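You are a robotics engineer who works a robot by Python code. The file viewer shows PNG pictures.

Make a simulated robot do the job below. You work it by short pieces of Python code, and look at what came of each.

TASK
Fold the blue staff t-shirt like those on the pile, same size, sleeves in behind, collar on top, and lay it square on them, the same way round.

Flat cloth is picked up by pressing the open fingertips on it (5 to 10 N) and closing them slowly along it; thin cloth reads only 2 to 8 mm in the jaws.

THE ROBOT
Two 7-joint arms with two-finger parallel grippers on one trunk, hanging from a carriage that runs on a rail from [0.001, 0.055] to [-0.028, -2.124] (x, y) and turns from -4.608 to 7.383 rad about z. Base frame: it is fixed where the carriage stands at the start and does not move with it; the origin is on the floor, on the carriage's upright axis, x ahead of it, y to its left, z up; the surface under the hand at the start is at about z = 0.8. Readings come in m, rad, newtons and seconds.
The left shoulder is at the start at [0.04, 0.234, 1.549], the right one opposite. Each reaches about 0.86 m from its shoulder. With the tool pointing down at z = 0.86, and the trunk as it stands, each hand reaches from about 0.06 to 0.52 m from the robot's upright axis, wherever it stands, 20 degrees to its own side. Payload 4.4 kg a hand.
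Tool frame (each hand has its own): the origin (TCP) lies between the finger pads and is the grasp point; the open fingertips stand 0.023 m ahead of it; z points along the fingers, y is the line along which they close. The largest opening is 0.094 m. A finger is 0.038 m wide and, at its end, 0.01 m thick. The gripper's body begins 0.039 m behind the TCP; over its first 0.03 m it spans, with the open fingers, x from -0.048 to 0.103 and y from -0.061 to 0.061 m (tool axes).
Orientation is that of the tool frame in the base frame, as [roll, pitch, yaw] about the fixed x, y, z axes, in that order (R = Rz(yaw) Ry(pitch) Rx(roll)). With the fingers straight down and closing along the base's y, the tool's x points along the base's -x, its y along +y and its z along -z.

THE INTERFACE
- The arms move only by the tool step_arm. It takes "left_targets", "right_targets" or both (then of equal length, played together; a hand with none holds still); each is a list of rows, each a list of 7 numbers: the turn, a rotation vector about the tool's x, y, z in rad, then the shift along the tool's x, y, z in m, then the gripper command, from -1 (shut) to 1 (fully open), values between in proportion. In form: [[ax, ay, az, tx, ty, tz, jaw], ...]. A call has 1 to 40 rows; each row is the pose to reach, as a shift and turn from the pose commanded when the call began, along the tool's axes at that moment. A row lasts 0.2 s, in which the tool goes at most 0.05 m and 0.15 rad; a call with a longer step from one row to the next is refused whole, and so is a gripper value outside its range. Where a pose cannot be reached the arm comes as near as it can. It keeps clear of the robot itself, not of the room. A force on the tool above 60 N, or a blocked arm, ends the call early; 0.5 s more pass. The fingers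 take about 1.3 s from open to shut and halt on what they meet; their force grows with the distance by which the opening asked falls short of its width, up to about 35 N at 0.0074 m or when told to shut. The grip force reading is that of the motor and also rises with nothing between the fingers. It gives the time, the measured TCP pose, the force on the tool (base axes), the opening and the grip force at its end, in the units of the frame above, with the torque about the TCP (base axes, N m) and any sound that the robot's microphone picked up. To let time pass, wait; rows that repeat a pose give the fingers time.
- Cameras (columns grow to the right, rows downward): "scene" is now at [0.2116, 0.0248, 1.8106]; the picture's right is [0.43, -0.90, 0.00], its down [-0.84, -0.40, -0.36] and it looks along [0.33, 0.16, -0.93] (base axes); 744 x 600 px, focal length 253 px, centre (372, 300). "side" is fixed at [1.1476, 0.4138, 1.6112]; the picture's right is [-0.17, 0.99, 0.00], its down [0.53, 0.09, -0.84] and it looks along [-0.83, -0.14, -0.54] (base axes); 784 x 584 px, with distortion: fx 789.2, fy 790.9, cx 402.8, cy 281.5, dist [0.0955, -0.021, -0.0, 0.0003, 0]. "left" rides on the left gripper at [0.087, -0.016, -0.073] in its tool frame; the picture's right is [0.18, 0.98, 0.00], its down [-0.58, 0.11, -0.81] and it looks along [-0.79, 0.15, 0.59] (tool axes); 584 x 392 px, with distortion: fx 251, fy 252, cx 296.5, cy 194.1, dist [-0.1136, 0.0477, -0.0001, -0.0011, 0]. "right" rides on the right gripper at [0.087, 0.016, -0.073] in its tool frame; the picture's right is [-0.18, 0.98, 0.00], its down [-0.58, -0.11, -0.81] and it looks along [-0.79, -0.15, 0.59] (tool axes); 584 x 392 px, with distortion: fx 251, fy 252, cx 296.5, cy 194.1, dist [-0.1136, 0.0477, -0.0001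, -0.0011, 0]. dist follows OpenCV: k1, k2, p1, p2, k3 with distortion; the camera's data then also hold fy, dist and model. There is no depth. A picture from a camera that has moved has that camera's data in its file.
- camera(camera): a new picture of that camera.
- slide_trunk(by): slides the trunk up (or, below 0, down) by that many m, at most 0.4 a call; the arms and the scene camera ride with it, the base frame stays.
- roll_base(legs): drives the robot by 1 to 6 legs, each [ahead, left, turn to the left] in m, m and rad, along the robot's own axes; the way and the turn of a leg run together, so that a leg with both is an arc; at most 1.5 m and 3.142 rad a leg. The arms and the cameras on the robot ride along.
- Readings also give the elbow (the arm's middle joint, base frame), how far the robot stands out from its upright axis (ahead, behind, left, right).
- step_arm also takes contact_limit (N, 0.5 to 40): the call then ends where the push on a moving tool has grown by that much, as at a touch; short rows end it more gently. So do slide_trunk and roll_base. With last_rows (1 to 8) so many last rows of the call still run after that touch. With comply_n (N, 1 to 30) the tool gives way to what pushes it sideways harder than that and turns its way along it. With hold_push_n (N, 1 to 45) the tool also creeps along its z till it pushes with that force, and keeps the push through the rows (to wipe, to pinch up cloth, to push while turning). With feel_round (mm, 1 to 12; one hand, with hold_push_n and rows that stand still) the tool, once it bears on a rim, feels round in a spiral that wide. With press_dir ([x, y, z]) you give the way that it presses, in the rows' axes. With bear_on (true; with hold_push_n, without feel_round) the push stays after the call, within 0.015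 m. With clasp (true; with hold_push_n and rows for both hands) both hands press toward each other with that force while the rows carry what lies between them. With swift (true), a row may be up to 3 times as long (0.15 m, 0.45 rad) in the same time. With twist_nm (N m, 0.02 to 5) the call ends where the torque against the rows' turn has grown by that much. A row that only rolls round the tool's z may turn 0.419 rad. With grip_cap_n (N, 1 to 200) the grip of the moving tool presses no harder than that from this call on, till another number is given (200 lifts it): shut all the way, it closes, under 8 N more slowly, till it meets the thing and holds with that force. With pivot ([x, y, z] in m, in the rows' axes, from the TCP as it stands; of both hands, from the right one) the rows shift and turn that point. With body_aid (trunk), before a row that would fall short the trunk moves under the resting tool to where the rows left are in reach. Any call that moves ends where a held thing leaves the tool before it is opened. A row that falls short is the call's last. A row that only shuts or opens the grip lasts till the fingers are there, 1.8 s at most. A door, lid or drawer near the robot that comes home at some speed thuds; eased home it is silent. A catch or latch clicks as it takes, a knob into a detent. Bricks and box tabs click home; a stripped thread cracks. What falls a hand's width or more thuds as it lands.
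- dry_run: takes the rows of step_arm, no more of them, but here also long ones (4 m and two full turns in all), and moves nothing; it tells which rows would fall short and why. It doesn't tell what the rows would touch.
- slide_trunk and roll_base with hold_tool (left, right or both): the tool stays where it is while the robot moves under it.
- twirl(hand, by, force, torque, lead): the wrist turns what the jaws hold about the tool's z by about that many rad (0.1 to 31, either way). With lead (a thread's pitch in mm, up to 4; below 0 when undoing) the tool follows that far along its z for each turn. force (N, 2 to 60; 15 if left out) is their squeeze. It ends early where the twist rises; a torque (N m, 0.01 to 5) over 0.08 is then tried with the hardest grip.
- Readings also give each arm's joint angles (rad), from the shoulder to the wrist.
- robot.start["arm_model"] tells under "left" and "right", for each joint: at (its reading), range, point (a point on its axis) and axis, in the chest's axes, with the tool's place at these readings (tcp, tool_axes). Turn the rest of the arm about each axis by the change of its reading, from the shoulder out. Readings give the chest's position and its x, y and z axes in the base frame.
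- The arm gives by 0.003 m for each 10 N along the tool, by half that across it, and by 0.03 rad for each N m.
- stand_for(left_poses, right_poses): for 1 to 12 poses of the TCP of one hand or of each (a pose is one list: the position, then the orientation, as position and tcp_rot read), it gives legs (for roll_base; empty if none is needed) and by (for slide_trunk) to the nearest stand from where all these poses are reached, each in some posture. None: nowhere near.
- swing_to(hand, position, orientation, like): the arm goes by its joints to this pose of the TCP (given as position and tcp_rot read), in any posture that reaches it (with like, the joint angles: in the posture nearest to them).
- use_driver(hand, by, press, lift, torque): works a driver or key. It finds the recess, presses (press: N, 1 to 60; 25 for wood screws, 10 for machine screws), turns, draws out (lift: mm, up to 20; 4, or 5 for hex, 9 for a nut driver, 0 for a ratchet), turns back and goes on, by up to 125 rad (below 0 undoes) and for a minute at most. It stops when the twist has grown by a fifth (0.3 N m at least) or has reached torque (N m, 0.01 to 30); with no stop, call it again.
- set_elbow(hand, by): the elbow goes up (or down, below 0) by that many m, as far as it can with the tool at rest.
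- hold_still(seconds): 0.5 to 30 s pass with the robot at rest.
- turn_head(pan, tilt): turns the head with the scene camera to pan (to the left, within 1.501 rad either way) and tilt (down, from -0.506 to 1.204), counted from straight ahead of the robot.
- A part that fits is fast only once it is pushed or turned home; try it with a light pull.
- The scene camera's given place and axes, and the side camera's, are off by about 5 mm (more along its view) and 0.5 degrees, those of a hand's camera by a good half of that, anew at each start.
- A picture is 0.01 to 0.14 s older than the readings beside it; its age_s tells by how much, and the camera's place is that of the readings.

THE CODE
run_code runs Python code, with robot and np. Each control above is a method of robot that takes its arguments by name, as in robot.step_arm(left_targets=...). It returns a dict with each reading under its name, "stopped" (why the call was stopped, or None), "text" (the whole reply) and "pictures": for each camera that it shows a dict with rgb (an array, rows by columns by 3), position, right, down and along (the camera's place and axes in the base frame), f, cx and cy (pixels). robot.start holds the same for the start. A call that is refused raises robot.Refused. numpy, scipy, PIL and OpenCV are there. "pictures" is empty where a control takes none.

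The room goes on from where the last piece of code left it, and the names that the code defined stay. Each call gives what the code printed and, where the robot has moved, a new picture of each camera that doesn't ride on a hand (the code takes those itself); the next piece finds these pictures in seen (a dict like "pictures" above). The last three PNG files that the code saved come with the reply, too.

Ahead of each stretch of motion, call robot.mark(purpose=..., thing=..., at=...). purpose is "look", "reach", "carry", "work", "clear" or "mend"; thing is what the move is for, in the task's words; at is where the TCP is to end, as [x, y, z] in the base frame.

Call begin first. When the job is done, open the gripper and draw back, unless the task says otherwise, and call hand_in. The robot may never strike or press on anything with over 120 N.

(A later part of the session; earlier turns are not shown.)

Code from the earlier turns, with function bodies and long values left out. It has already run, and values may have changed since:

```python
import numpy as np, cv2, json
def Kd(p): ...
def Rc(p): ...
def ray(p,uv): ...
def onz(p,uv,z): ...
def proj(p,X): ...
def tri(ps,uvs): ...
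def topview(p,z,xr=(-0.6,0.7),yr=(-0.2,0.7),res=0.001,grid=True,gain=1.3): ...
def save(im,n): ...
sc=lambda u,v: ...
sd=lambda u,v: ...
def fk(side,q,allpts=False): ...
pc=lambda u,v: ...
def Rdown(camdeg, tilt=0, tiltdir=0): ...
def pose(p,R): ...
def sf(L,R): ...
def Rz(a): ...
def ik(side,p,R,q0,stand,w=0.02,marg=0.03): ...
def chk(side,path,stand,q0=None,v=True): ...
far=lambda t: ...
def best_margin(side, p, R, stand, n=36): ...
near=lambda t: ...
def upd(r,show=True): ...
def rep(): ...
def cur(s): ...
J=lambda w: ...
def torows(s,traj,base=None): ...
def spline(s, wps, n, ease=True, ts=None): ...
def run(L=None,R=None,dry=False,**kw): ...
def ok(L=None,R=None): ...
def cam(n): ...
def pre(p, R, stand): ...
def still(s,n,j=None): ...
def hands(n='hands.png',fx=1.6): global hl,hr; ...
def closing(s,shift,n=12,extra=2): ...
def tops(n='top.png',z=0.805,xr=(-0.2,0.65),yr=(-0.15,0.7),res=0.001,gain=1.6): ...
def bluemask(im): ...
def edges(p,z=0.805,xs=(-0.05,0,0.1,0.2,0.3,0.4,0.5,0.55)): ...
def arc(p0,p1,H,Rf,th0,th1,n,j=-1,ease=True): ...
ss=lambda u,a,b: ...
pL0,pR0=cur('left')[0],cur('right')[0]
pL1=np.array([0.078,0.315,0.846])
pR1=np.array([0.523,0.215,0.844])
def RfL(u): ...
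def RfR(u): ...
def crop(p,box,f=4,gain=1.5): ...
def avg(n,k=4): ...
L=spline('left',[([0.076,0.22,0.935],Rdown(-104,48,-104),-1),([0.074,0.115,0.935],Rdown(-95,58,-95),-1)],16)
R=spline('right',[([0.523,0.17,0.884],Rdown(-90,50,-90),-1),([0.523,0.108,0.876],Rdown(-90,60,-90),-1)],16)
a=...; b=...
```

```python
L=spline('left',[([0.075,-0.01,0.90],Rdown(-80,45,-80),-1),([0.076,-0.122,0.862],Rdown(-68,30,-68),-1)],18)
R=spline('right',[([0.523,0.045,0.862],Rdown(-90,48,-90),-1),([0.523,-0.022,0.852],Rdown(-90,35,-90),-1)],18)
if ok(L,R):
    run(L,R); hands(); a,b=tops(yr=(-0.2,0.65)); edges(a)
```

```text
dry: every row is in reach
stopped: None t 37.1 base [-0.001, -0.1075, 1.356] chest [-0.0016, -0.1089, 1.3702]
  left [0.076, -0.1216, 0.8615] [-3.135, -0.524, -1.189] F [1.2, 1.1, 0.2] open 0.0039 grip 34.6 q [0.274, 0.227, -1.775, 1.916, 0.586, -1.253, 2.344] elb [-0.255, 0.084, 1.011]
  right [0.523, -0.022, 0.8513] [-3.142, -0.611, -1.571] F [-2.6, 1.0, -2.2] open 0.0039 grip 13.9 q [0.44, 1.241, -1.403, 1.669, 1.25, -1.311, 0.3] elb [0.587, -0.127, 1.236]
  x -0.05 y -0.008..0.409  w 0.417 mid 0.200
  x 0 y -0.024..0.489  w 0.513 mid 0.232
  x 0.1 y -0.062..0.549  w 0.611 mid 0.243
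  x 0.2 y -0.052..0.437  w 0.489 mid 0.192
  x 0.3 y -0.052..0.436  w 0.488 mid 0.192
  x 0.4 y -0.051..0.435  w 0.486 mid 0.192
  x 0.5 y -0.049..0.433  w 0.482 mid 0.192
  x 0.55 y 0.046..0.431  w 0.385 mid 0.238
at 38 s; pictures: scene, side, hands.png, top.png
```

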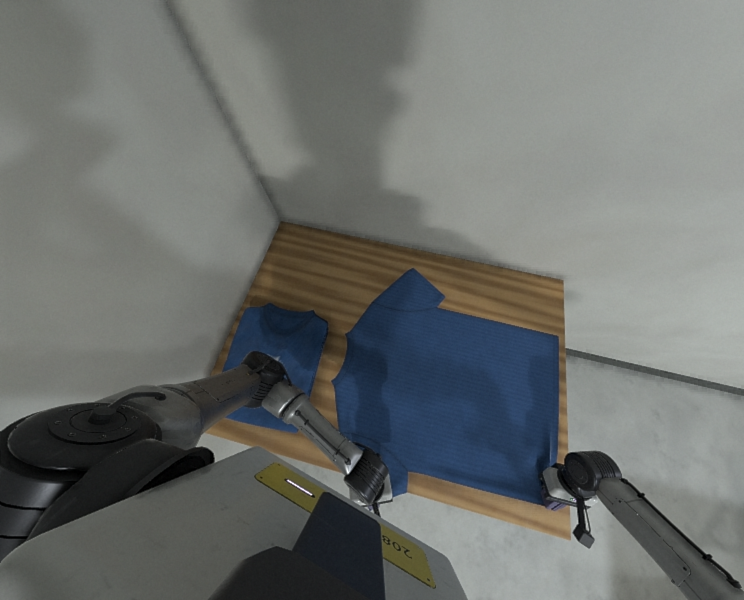

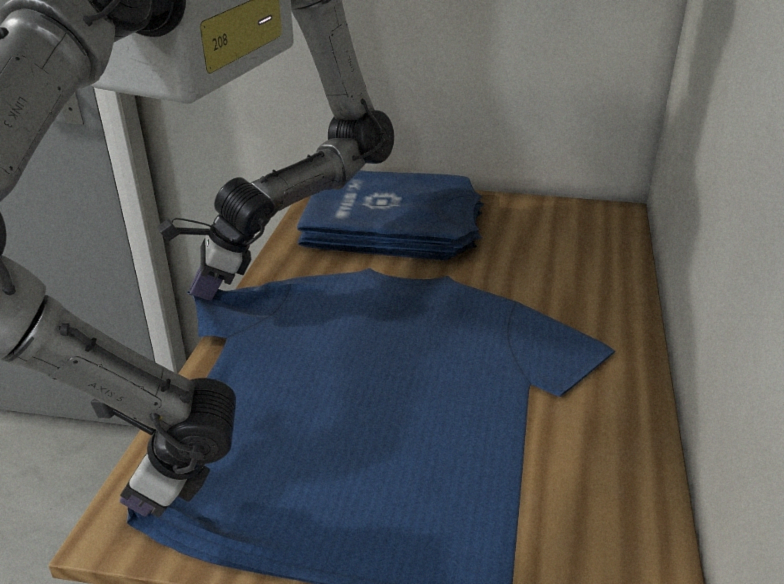

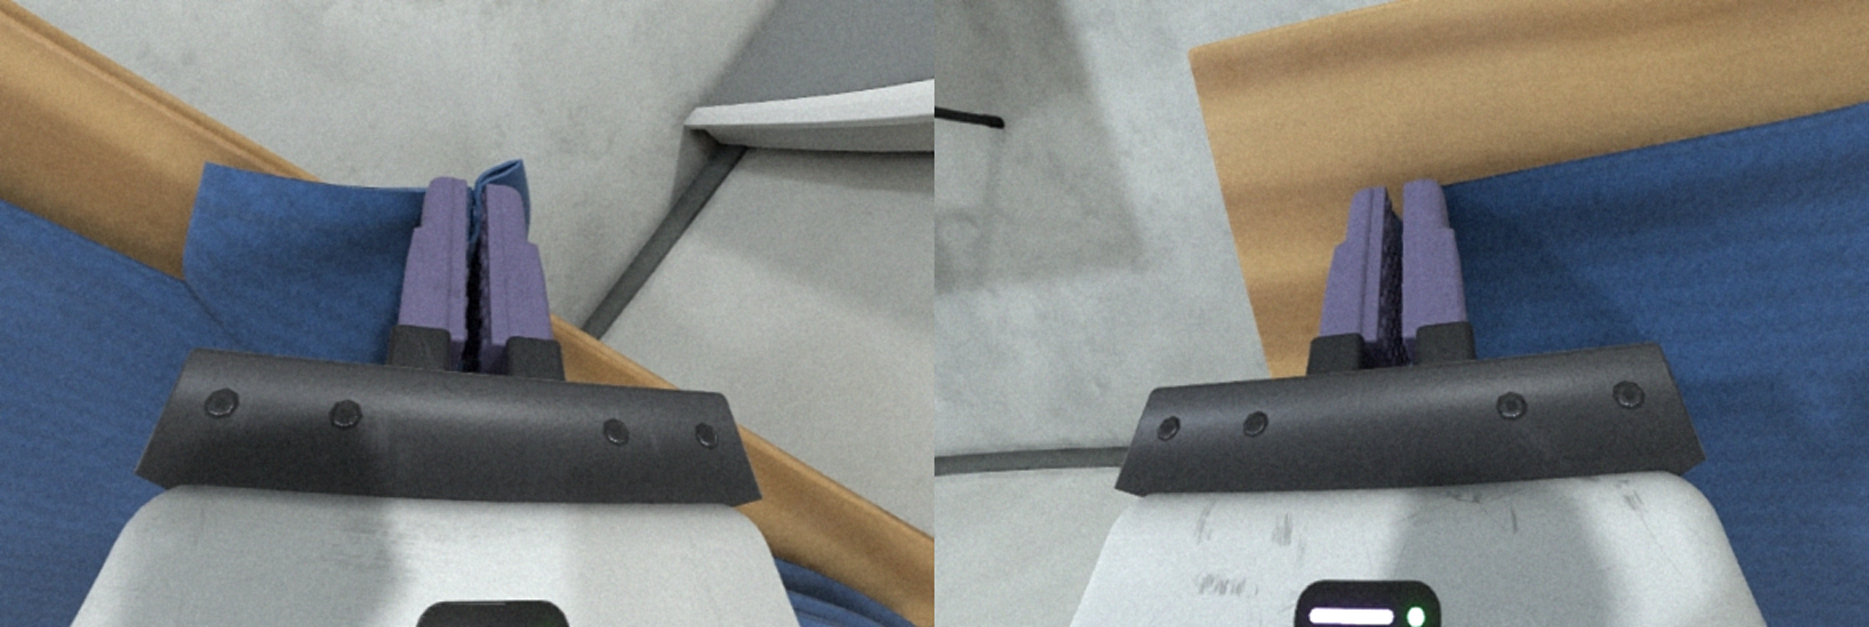

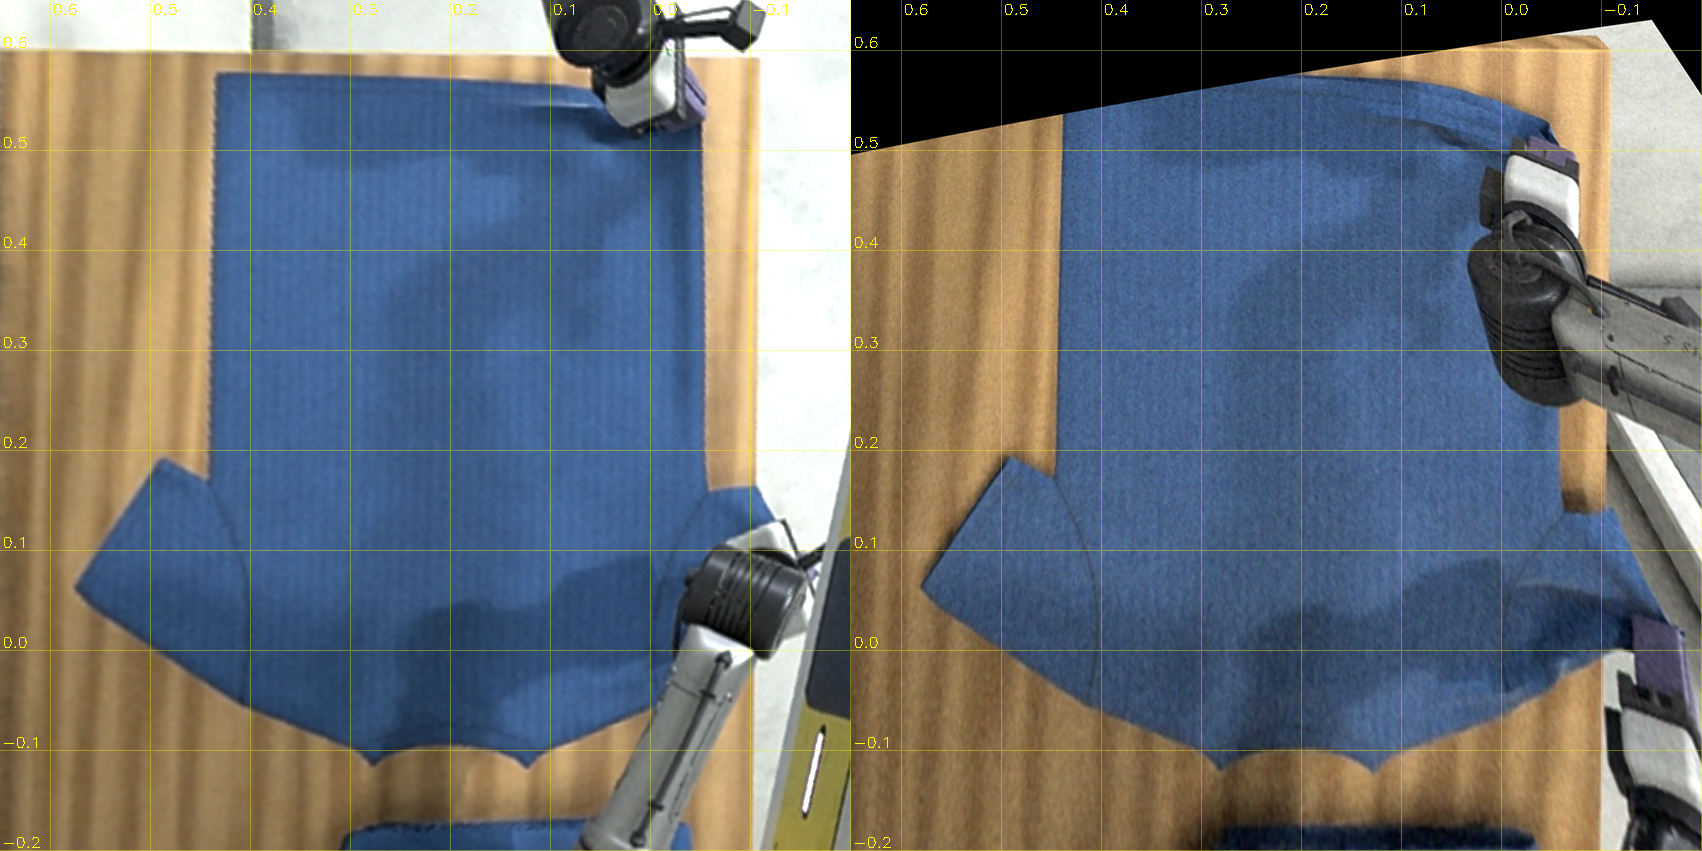

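```python
robot.mark(purpose='work',thing='near side and sleeve of the blue t-shirt',at=[0.07,0.19,0.865])
L=spline('left',[([0.075,-0.04,0.915],Rdown(-78,36,-78),-1),([0.072,0.055,0.935],Rdown(-90,45,-90),-1),([0.069,0.15,0.895],Rdown(-103,58,-103),-1)],22)
R=spline('right',[([0.523,0.012,0.864],Rdown(-90,45,-90),-1),([0.523,0.042,0.868],Rdown(-90,55,-90),-1),([0.521,0.072,0.862],Rdown(-90,62,-90),-1)],22)
if ok(L,R):
    run(L,R); hands(); a,b=tops(yr=(-0.2,0.65)); edges(a,xs=(-0.07,-0.03,0,0.1,0.2,0.3,0.4,0.5,0.55))
```

```text
dry: every row is in reach
stopped: None t 42.6 base [-0.001, -0.1076, 1.356] chest [-0.0017, -0.1092, 1.3695]
  left [0.0696, 0.1487, 0.8957] [3.129, -1.011, -1.791] F [0.9, -0.8, -1.5] open 0.0039 grip 35.3 q [0.721, 0.176, -1.518, 1.34, 1.702, -1.696, 1.173] elb [-0.203, 0.23, 1.09]
  right [0.5205, 0.0719, 0.8621] [-3.135, -1.082, -1.571] F [-5.7, 2.6, -4.8] open 0.0039 grip 13.8 q [0.674, 0.887, -1.464, 1.189, 1.386, -1.892, 0.148] elb [0.536, -0.017, 1.168]
  x -0.07 y 0.045..0.282  w 0.237 mid 0.163
  x -0.03 y 0.044..0.442  w 0.398 mid 0.243
  x 0 y 0.043..0.488  w 0.445 mid 0.265
  x 0.1 y 0.041..0.549  w 0.508 mid 0.295
  x 0.2 y 0.037..0.437  w 0.400 mid 0.237
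  x 0.3 y 0.036..0.436  w 0.400 mid 0.236
  x 0.4 y 0.034..0.435  w 0.401 mid 0.234
  x 0.5 y 0.048..0.433  w 0.385 mid 0.240
  x 0.55 y 0.177..0.432  w 0.255 mid 0.304
at 43 s; pictures: scene, side, hands.png, top.png
```

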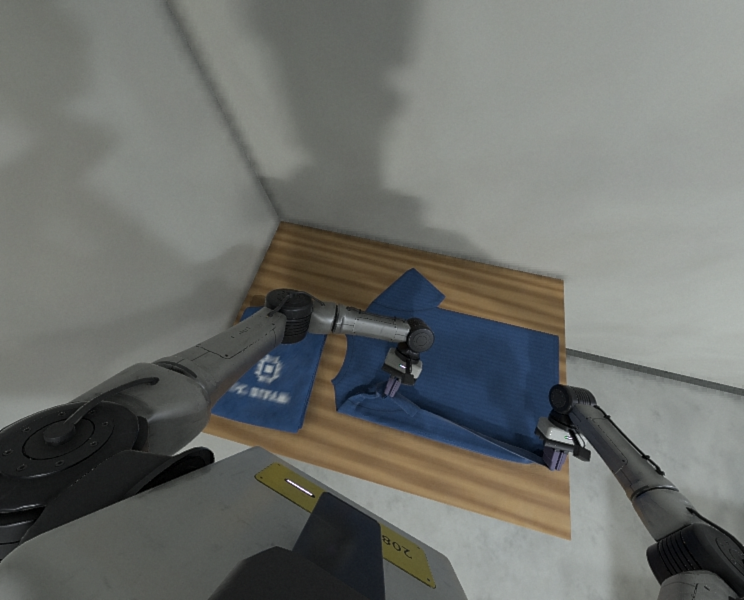

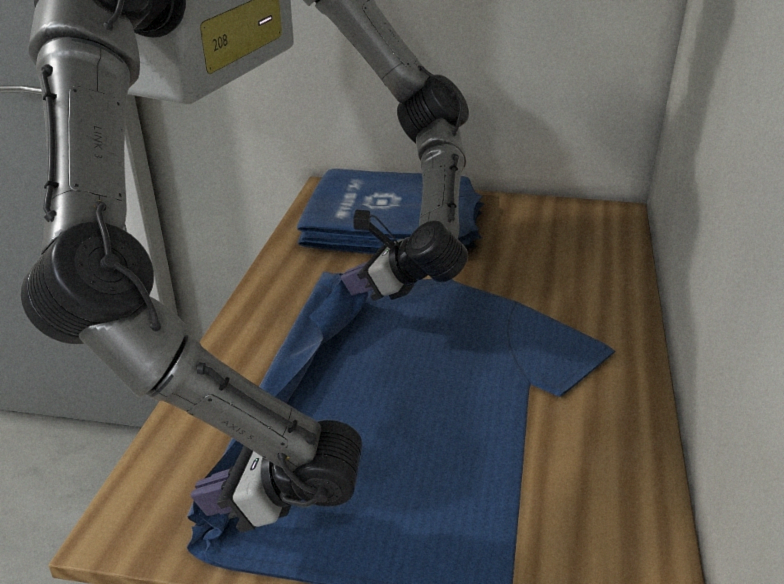

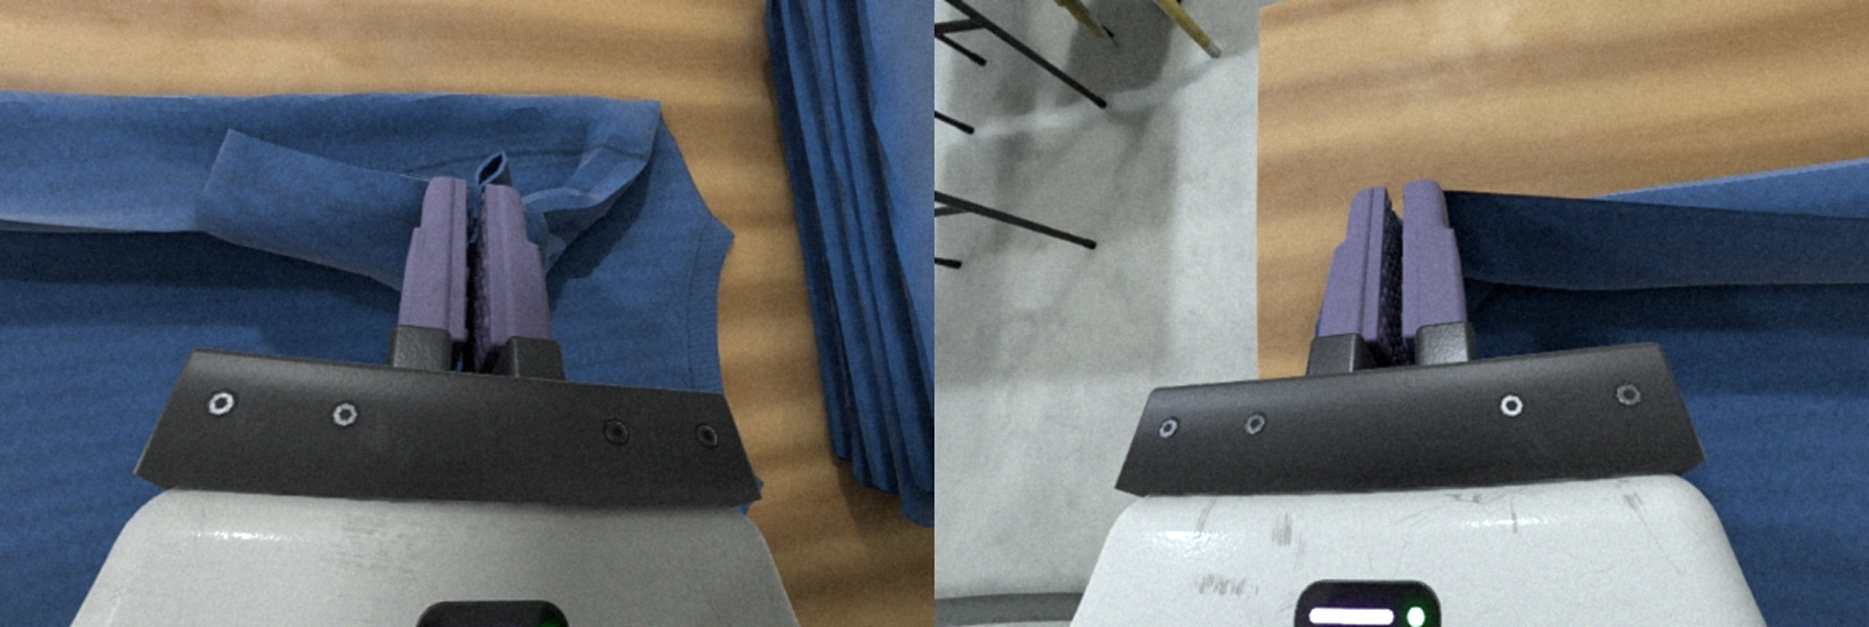

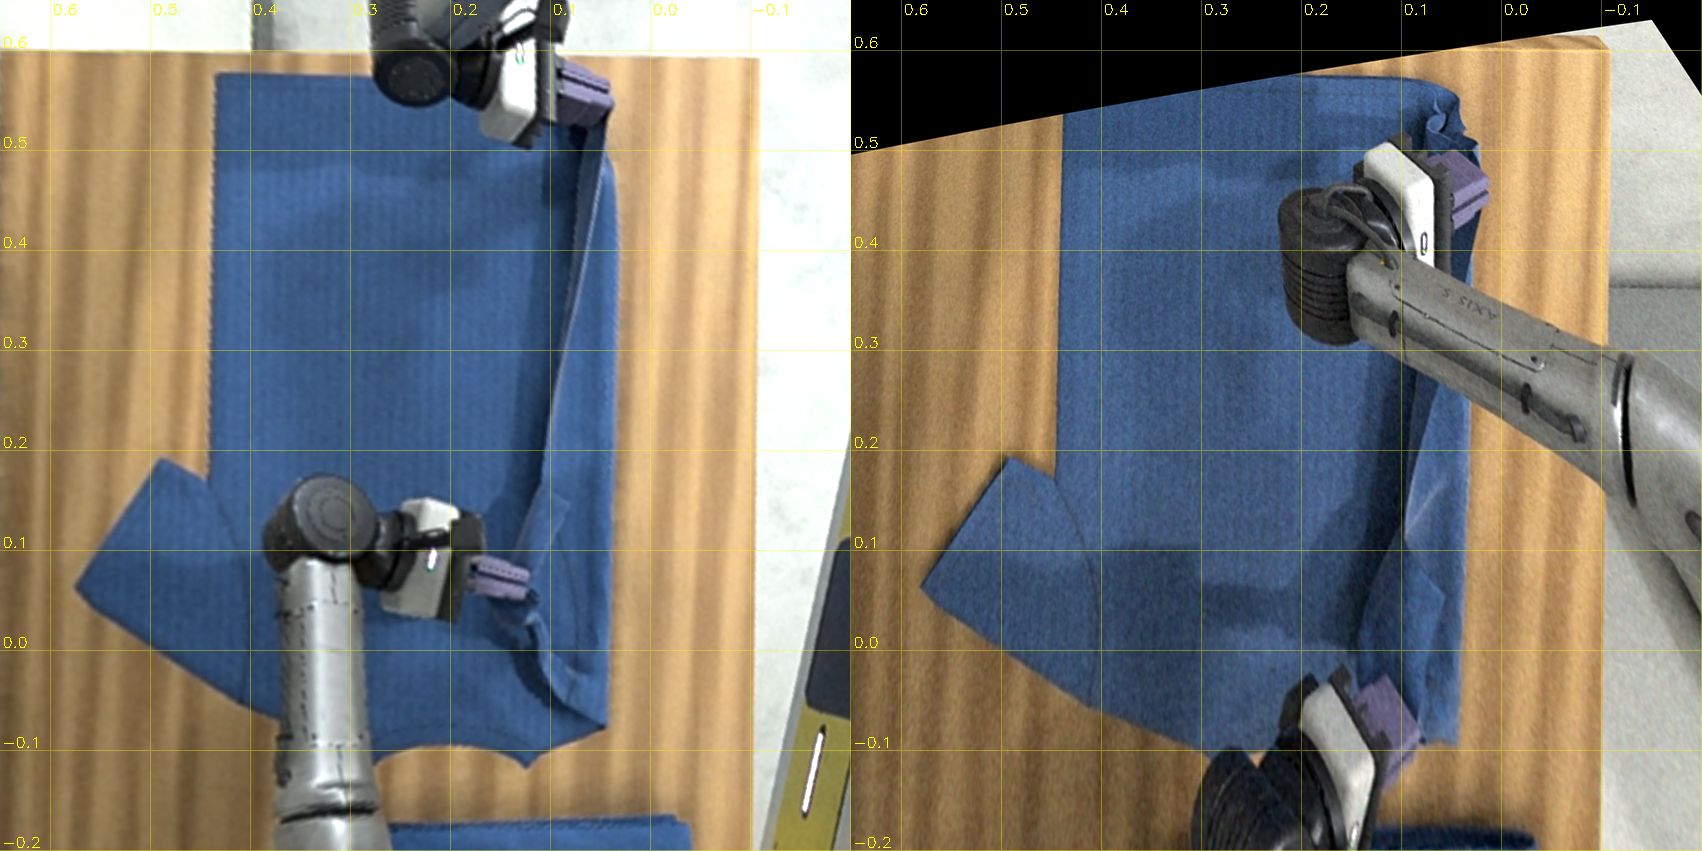

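```python
L=spline('left',[([0.069,0.203,0.866],Rdown(-108,63,-108),-1)],9)
R=spline('right',[([0.521,0.104,0.857],Rdown(-90,66,-90),-1)],9)
if ok(L,R):
    run(L,R); hands(); a,b=tops(yr=(-0.2,0.65)); edges(a,xs=(-0.07,-0.03,0,0.1,0.2,0.3,0.4,0.5,0.55))
```

```text
dry: every row is in reach
stopped: None t 45.4 base [-0.001, -0.1075, 1.356] chest [-0.0016, -0.1091, 1.3705]
  left [0.0691, 0.2035, 0.8661] [-3.142, -1.098, -1.881] F [1.2, -1.8, -1.5] open 0.0039 grip 34.8 q [0.761, 0.04, -1.532, 0.93, 1.723, -1.845, 0.862] elb [-0.15, 0.23, 1.099]
  right [0.5213, 0.1037, 0.8576] [3.138, -1.145, -1.571] F [-4.5, 3.5, -4.3] open 0.0039 grip 14.2 q [0.784, 0.77, -1.62, 0.983, 1.473, -1.908, 0.07] elb [0.512, 0.028, 1.163]
  x -0.07 y 0.057..0.305  w 0.248 mid 0.181
  x -0.03 y 0.057..0.442  w 0.385 mid 0.249
  x 0 y 0.057..0.488  w 0.431 mid 0.272
  x 0.1 y 0.058..0.549  w 0.491 mid 0.303
  x 0.2 y 0.058..0.438  w 0.380 mid 0.248
  x 0.3 y 0.058..0.436  w 0.378 mid 0.247
  x 0.4 y 0.054..0.435  w 0.381 mid 0.244
  x 0.5 y 0.057..0.433  w 0.376 mid 0.245
  x 0.55 y 0.063..0.431  w 0.368 mid 0.247
at 46 s; pictures: scene, side, hands.png, top.png
```

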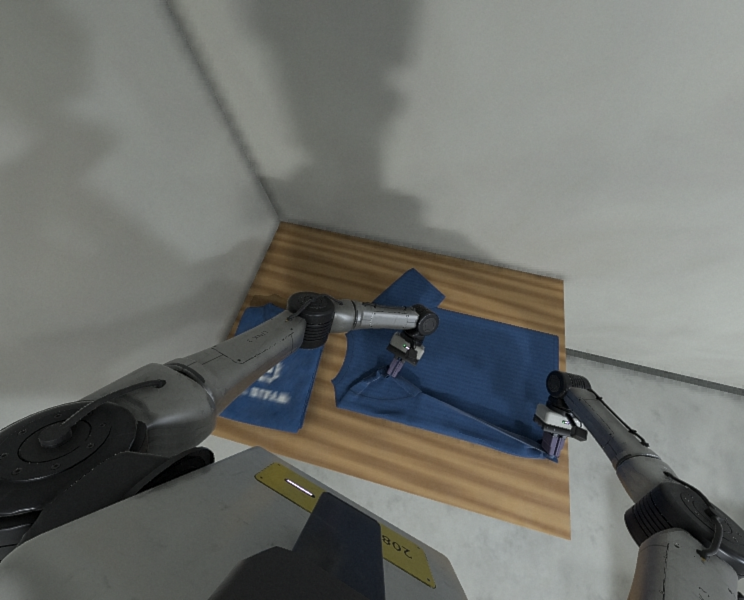

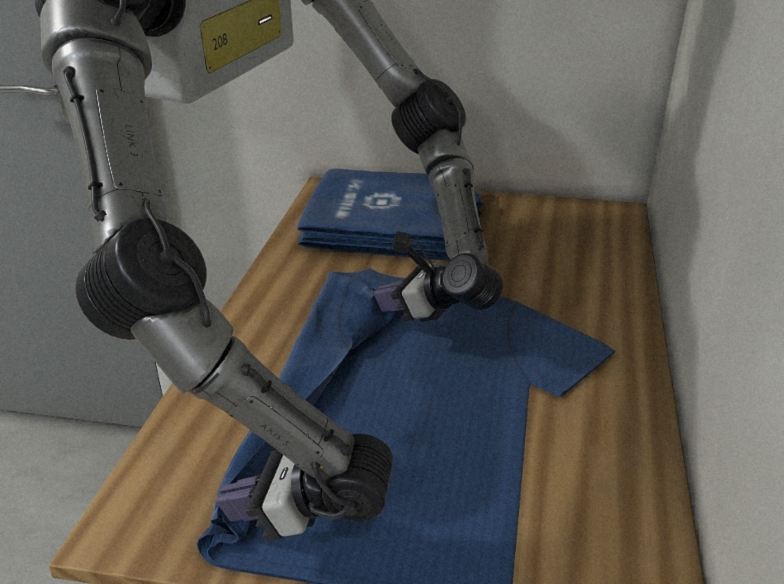

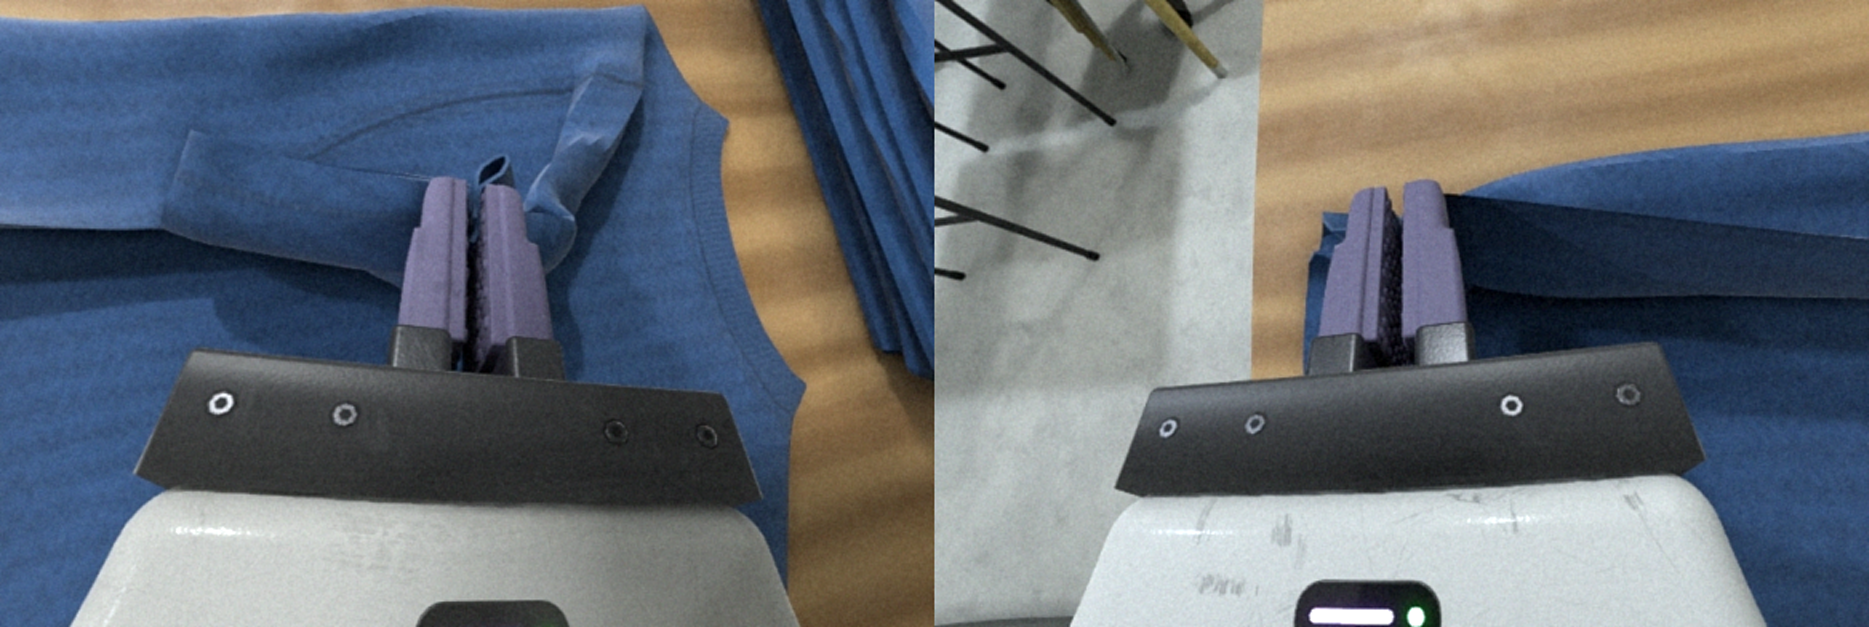

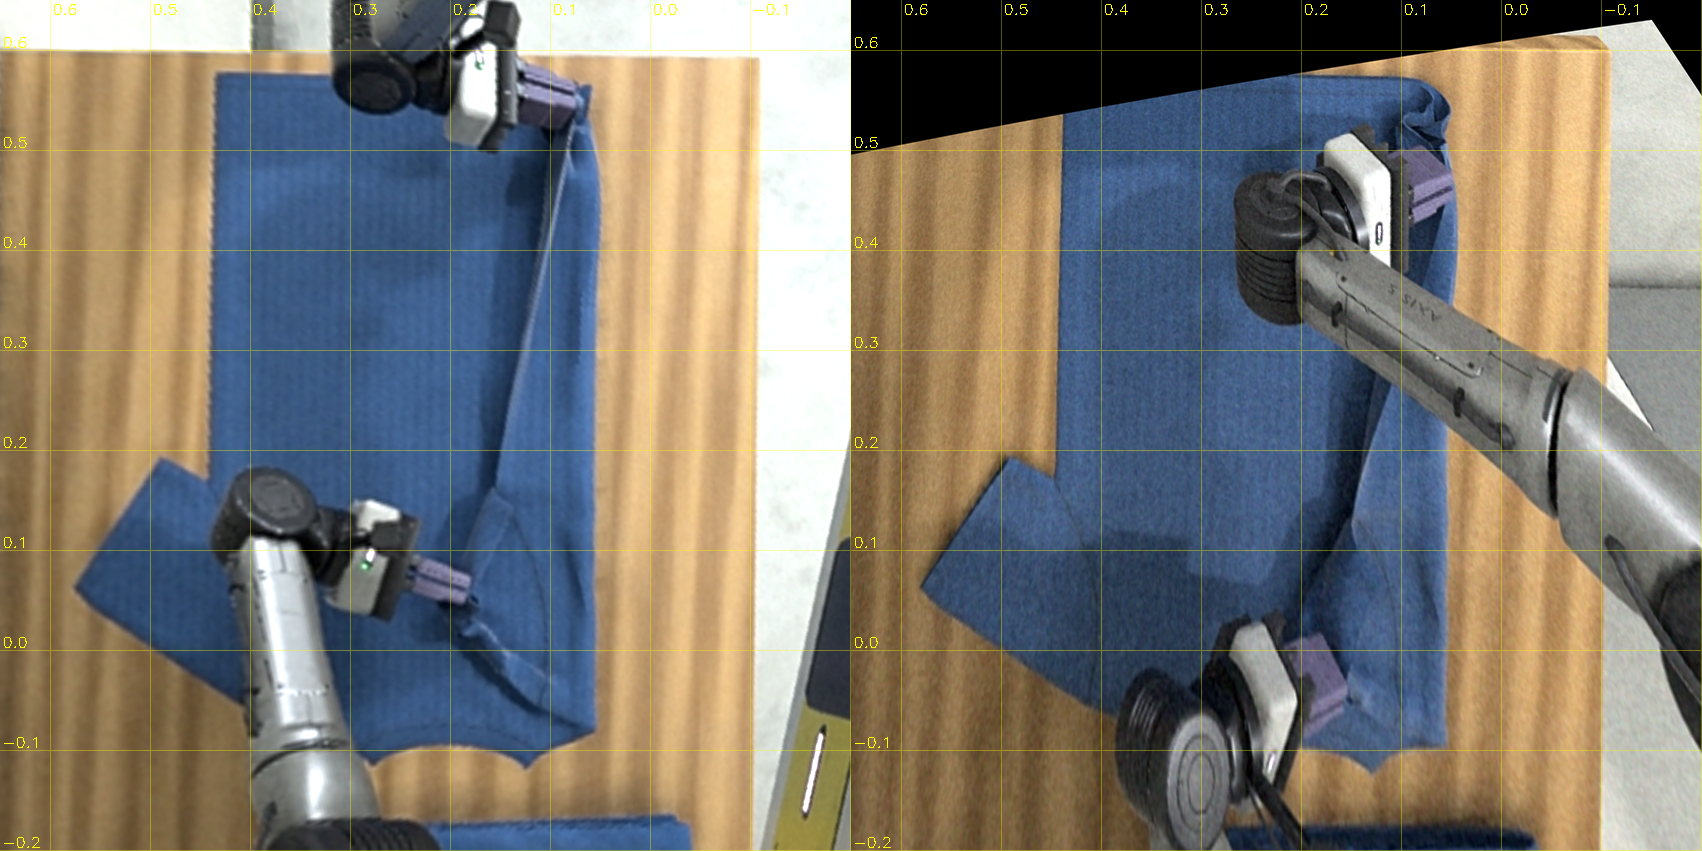

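```python
def release(s,dirv,up,n=8,w0=0.016,w1=0.045,pre=[0,0,0]):
    p,Rm=cur(s); out=[(p+np.array(pre)*0.5,Rm,J(w0)),(p+np.array(pre),Rm,J(w0))]
    for i in range(1,n+1):
        u=i/n; out.append((p+np.array(pre)+np.array(dirv)*u+np.array([0,0,up])*u*u,Rm,J(w0+(w1-w0)*min(1,1.5*u))))
    return out
L=release('left',[0.0,0.055,0],0.04,pre=[0,0.004,0]); R=release('right',[0,0.045,0],0.04,pre=[0,0.002,0])
if ok(L,R):
    robot.mark(purpose='clear',thing='near flap of the blue t-shirt',at=list(map(float,L[-1][0])))
    run(L,R); hands(); a,b=tops(yr=(-0.2,0.65)); edges(a,xs=(-0.07,-0.03,0,0.1,0.2,0.3,0.4,0.5,0.55))
```

```text
dry: every row is in reach
stopped: None t 48.6 base [-0.001, -0.1075, 1.356] chest [-0.0016, -0.109, 1.3697]
  left [0.0693, 0.2626, 0.9059] [-3.14, -1.1, -1.885] F [0.2, -0.7, -2.0] open 0.0437 grip 0.2 q [0.895, 0.028, -1.585, 0.848, 1.838, -1.909, 0.801] elb [-0.139, 0.262, 1.135]
  right [0.5215, 0.1513, 0.8969] [3.133, -1.147, -1.567] F [-4.9, 3.2, -4.7] open 0.046 grip 0.1 q [0.962, 0.733, -1.801, 0.96, 1.618, -1.937, 0.063] elb [0.51, 0.066, 1.193]
  x -0.07 y 0.057..0.361  w 0.304 mid 0.209
  x -0.03 y 0.058..0.395  w 0.337 mid 0.226
  x 0 y 0.058..0.403  w 0.345 mid 0.230
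  x 0.1 y 0.059..0.549  w 0.490 mid 0.304
  x 0.2 y 0.059..0.437  w 0.378 mid 0.248
  x 0.3 y 0.057..0.436  w 0.379 mid 0.246
  x 0.4 y 0.055..0.435  w 0.380 mid 0.245
  x 0.5 y 0.057..0.432  w 0.375 mid 0.244
  x 0.55 y 0.062..0.431  w 0.369 mid 0.246
at 49 s; pictures: scene, side, hands.png, top.png
```

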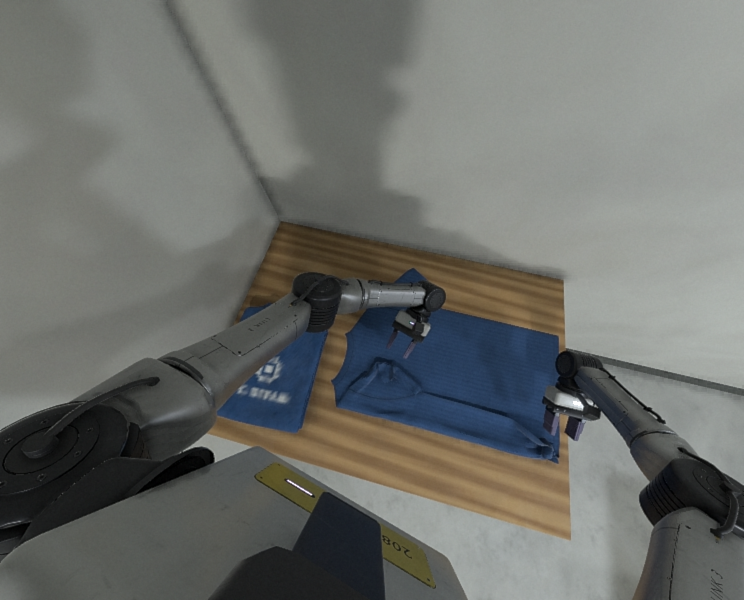

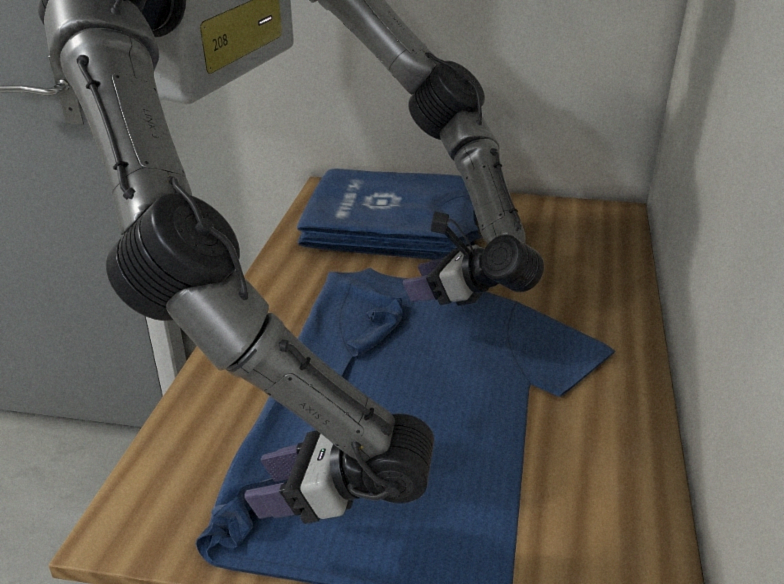

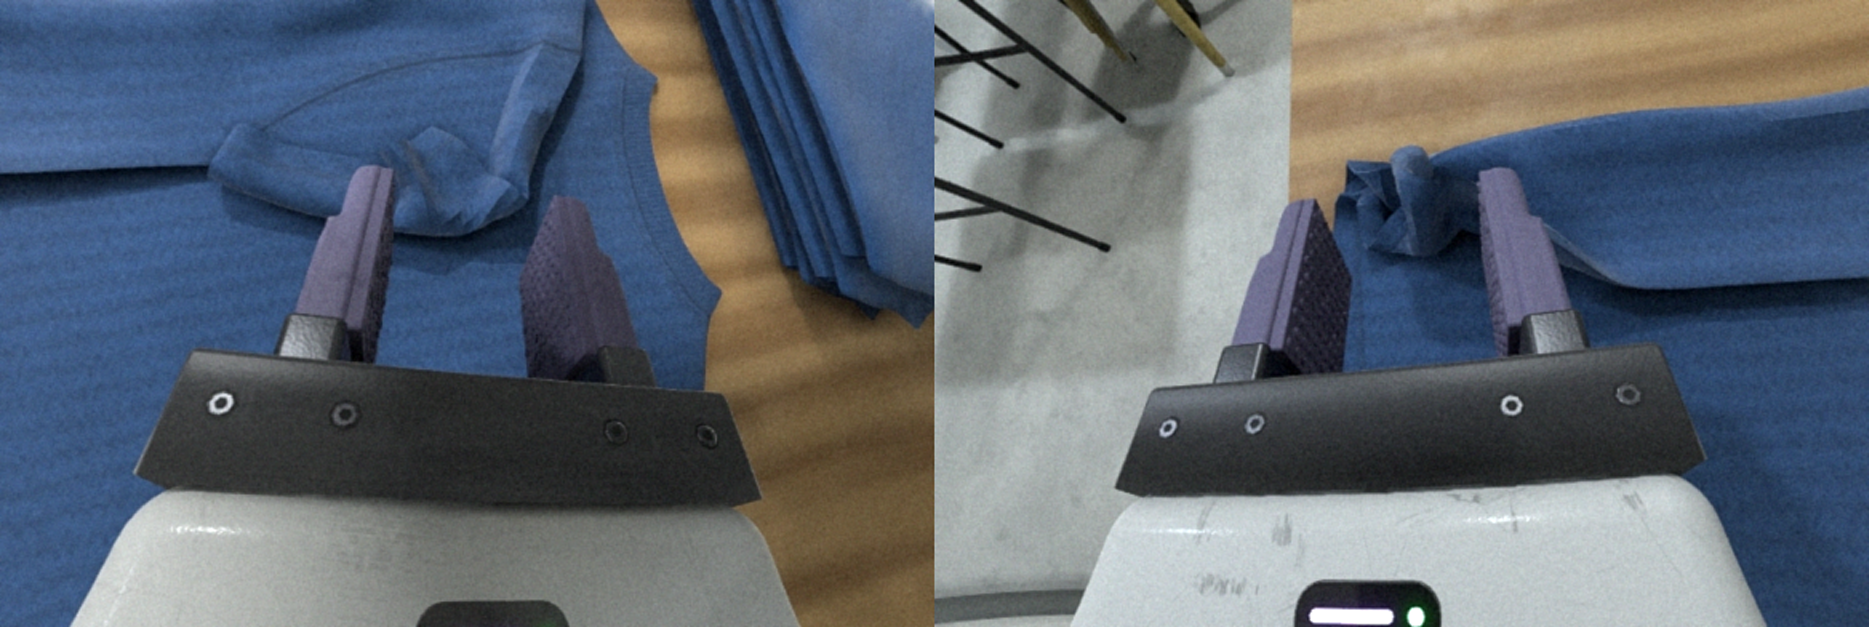

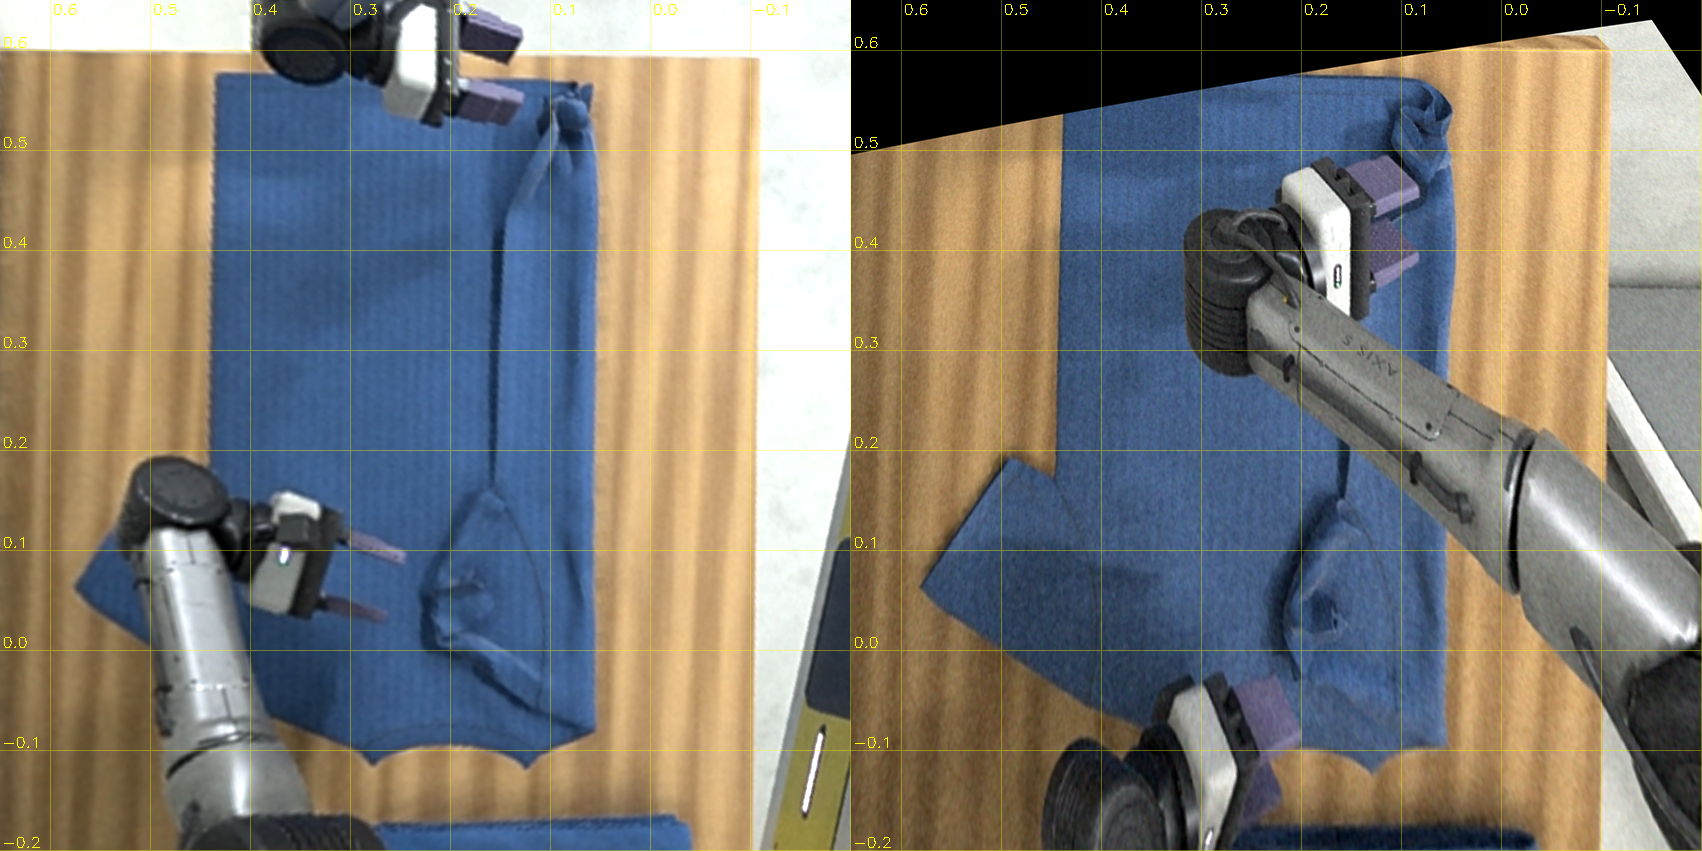

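```python
hl,hr,a,b=avg('left'),avg('right'),avg('scene'),avg('side')
save(np.hstack([crop(hr,(220,60,440,220),4,2.2),crop(hl,(120,10,380,170),4,1.8)]),'c1.png')
save(np.hstack([crop(b,(180,470,300,584),8,2),crop(b,(310,260,430,374),8,2)]),'c2.png')
save(np.hstack([crop(a,(495,405,575,475),11,2),crop(a,(345,345,425,415),11,2)]),'c3.png')
```

```text
at 49 s; pictures: c1.png, c2.png, c3.png
```

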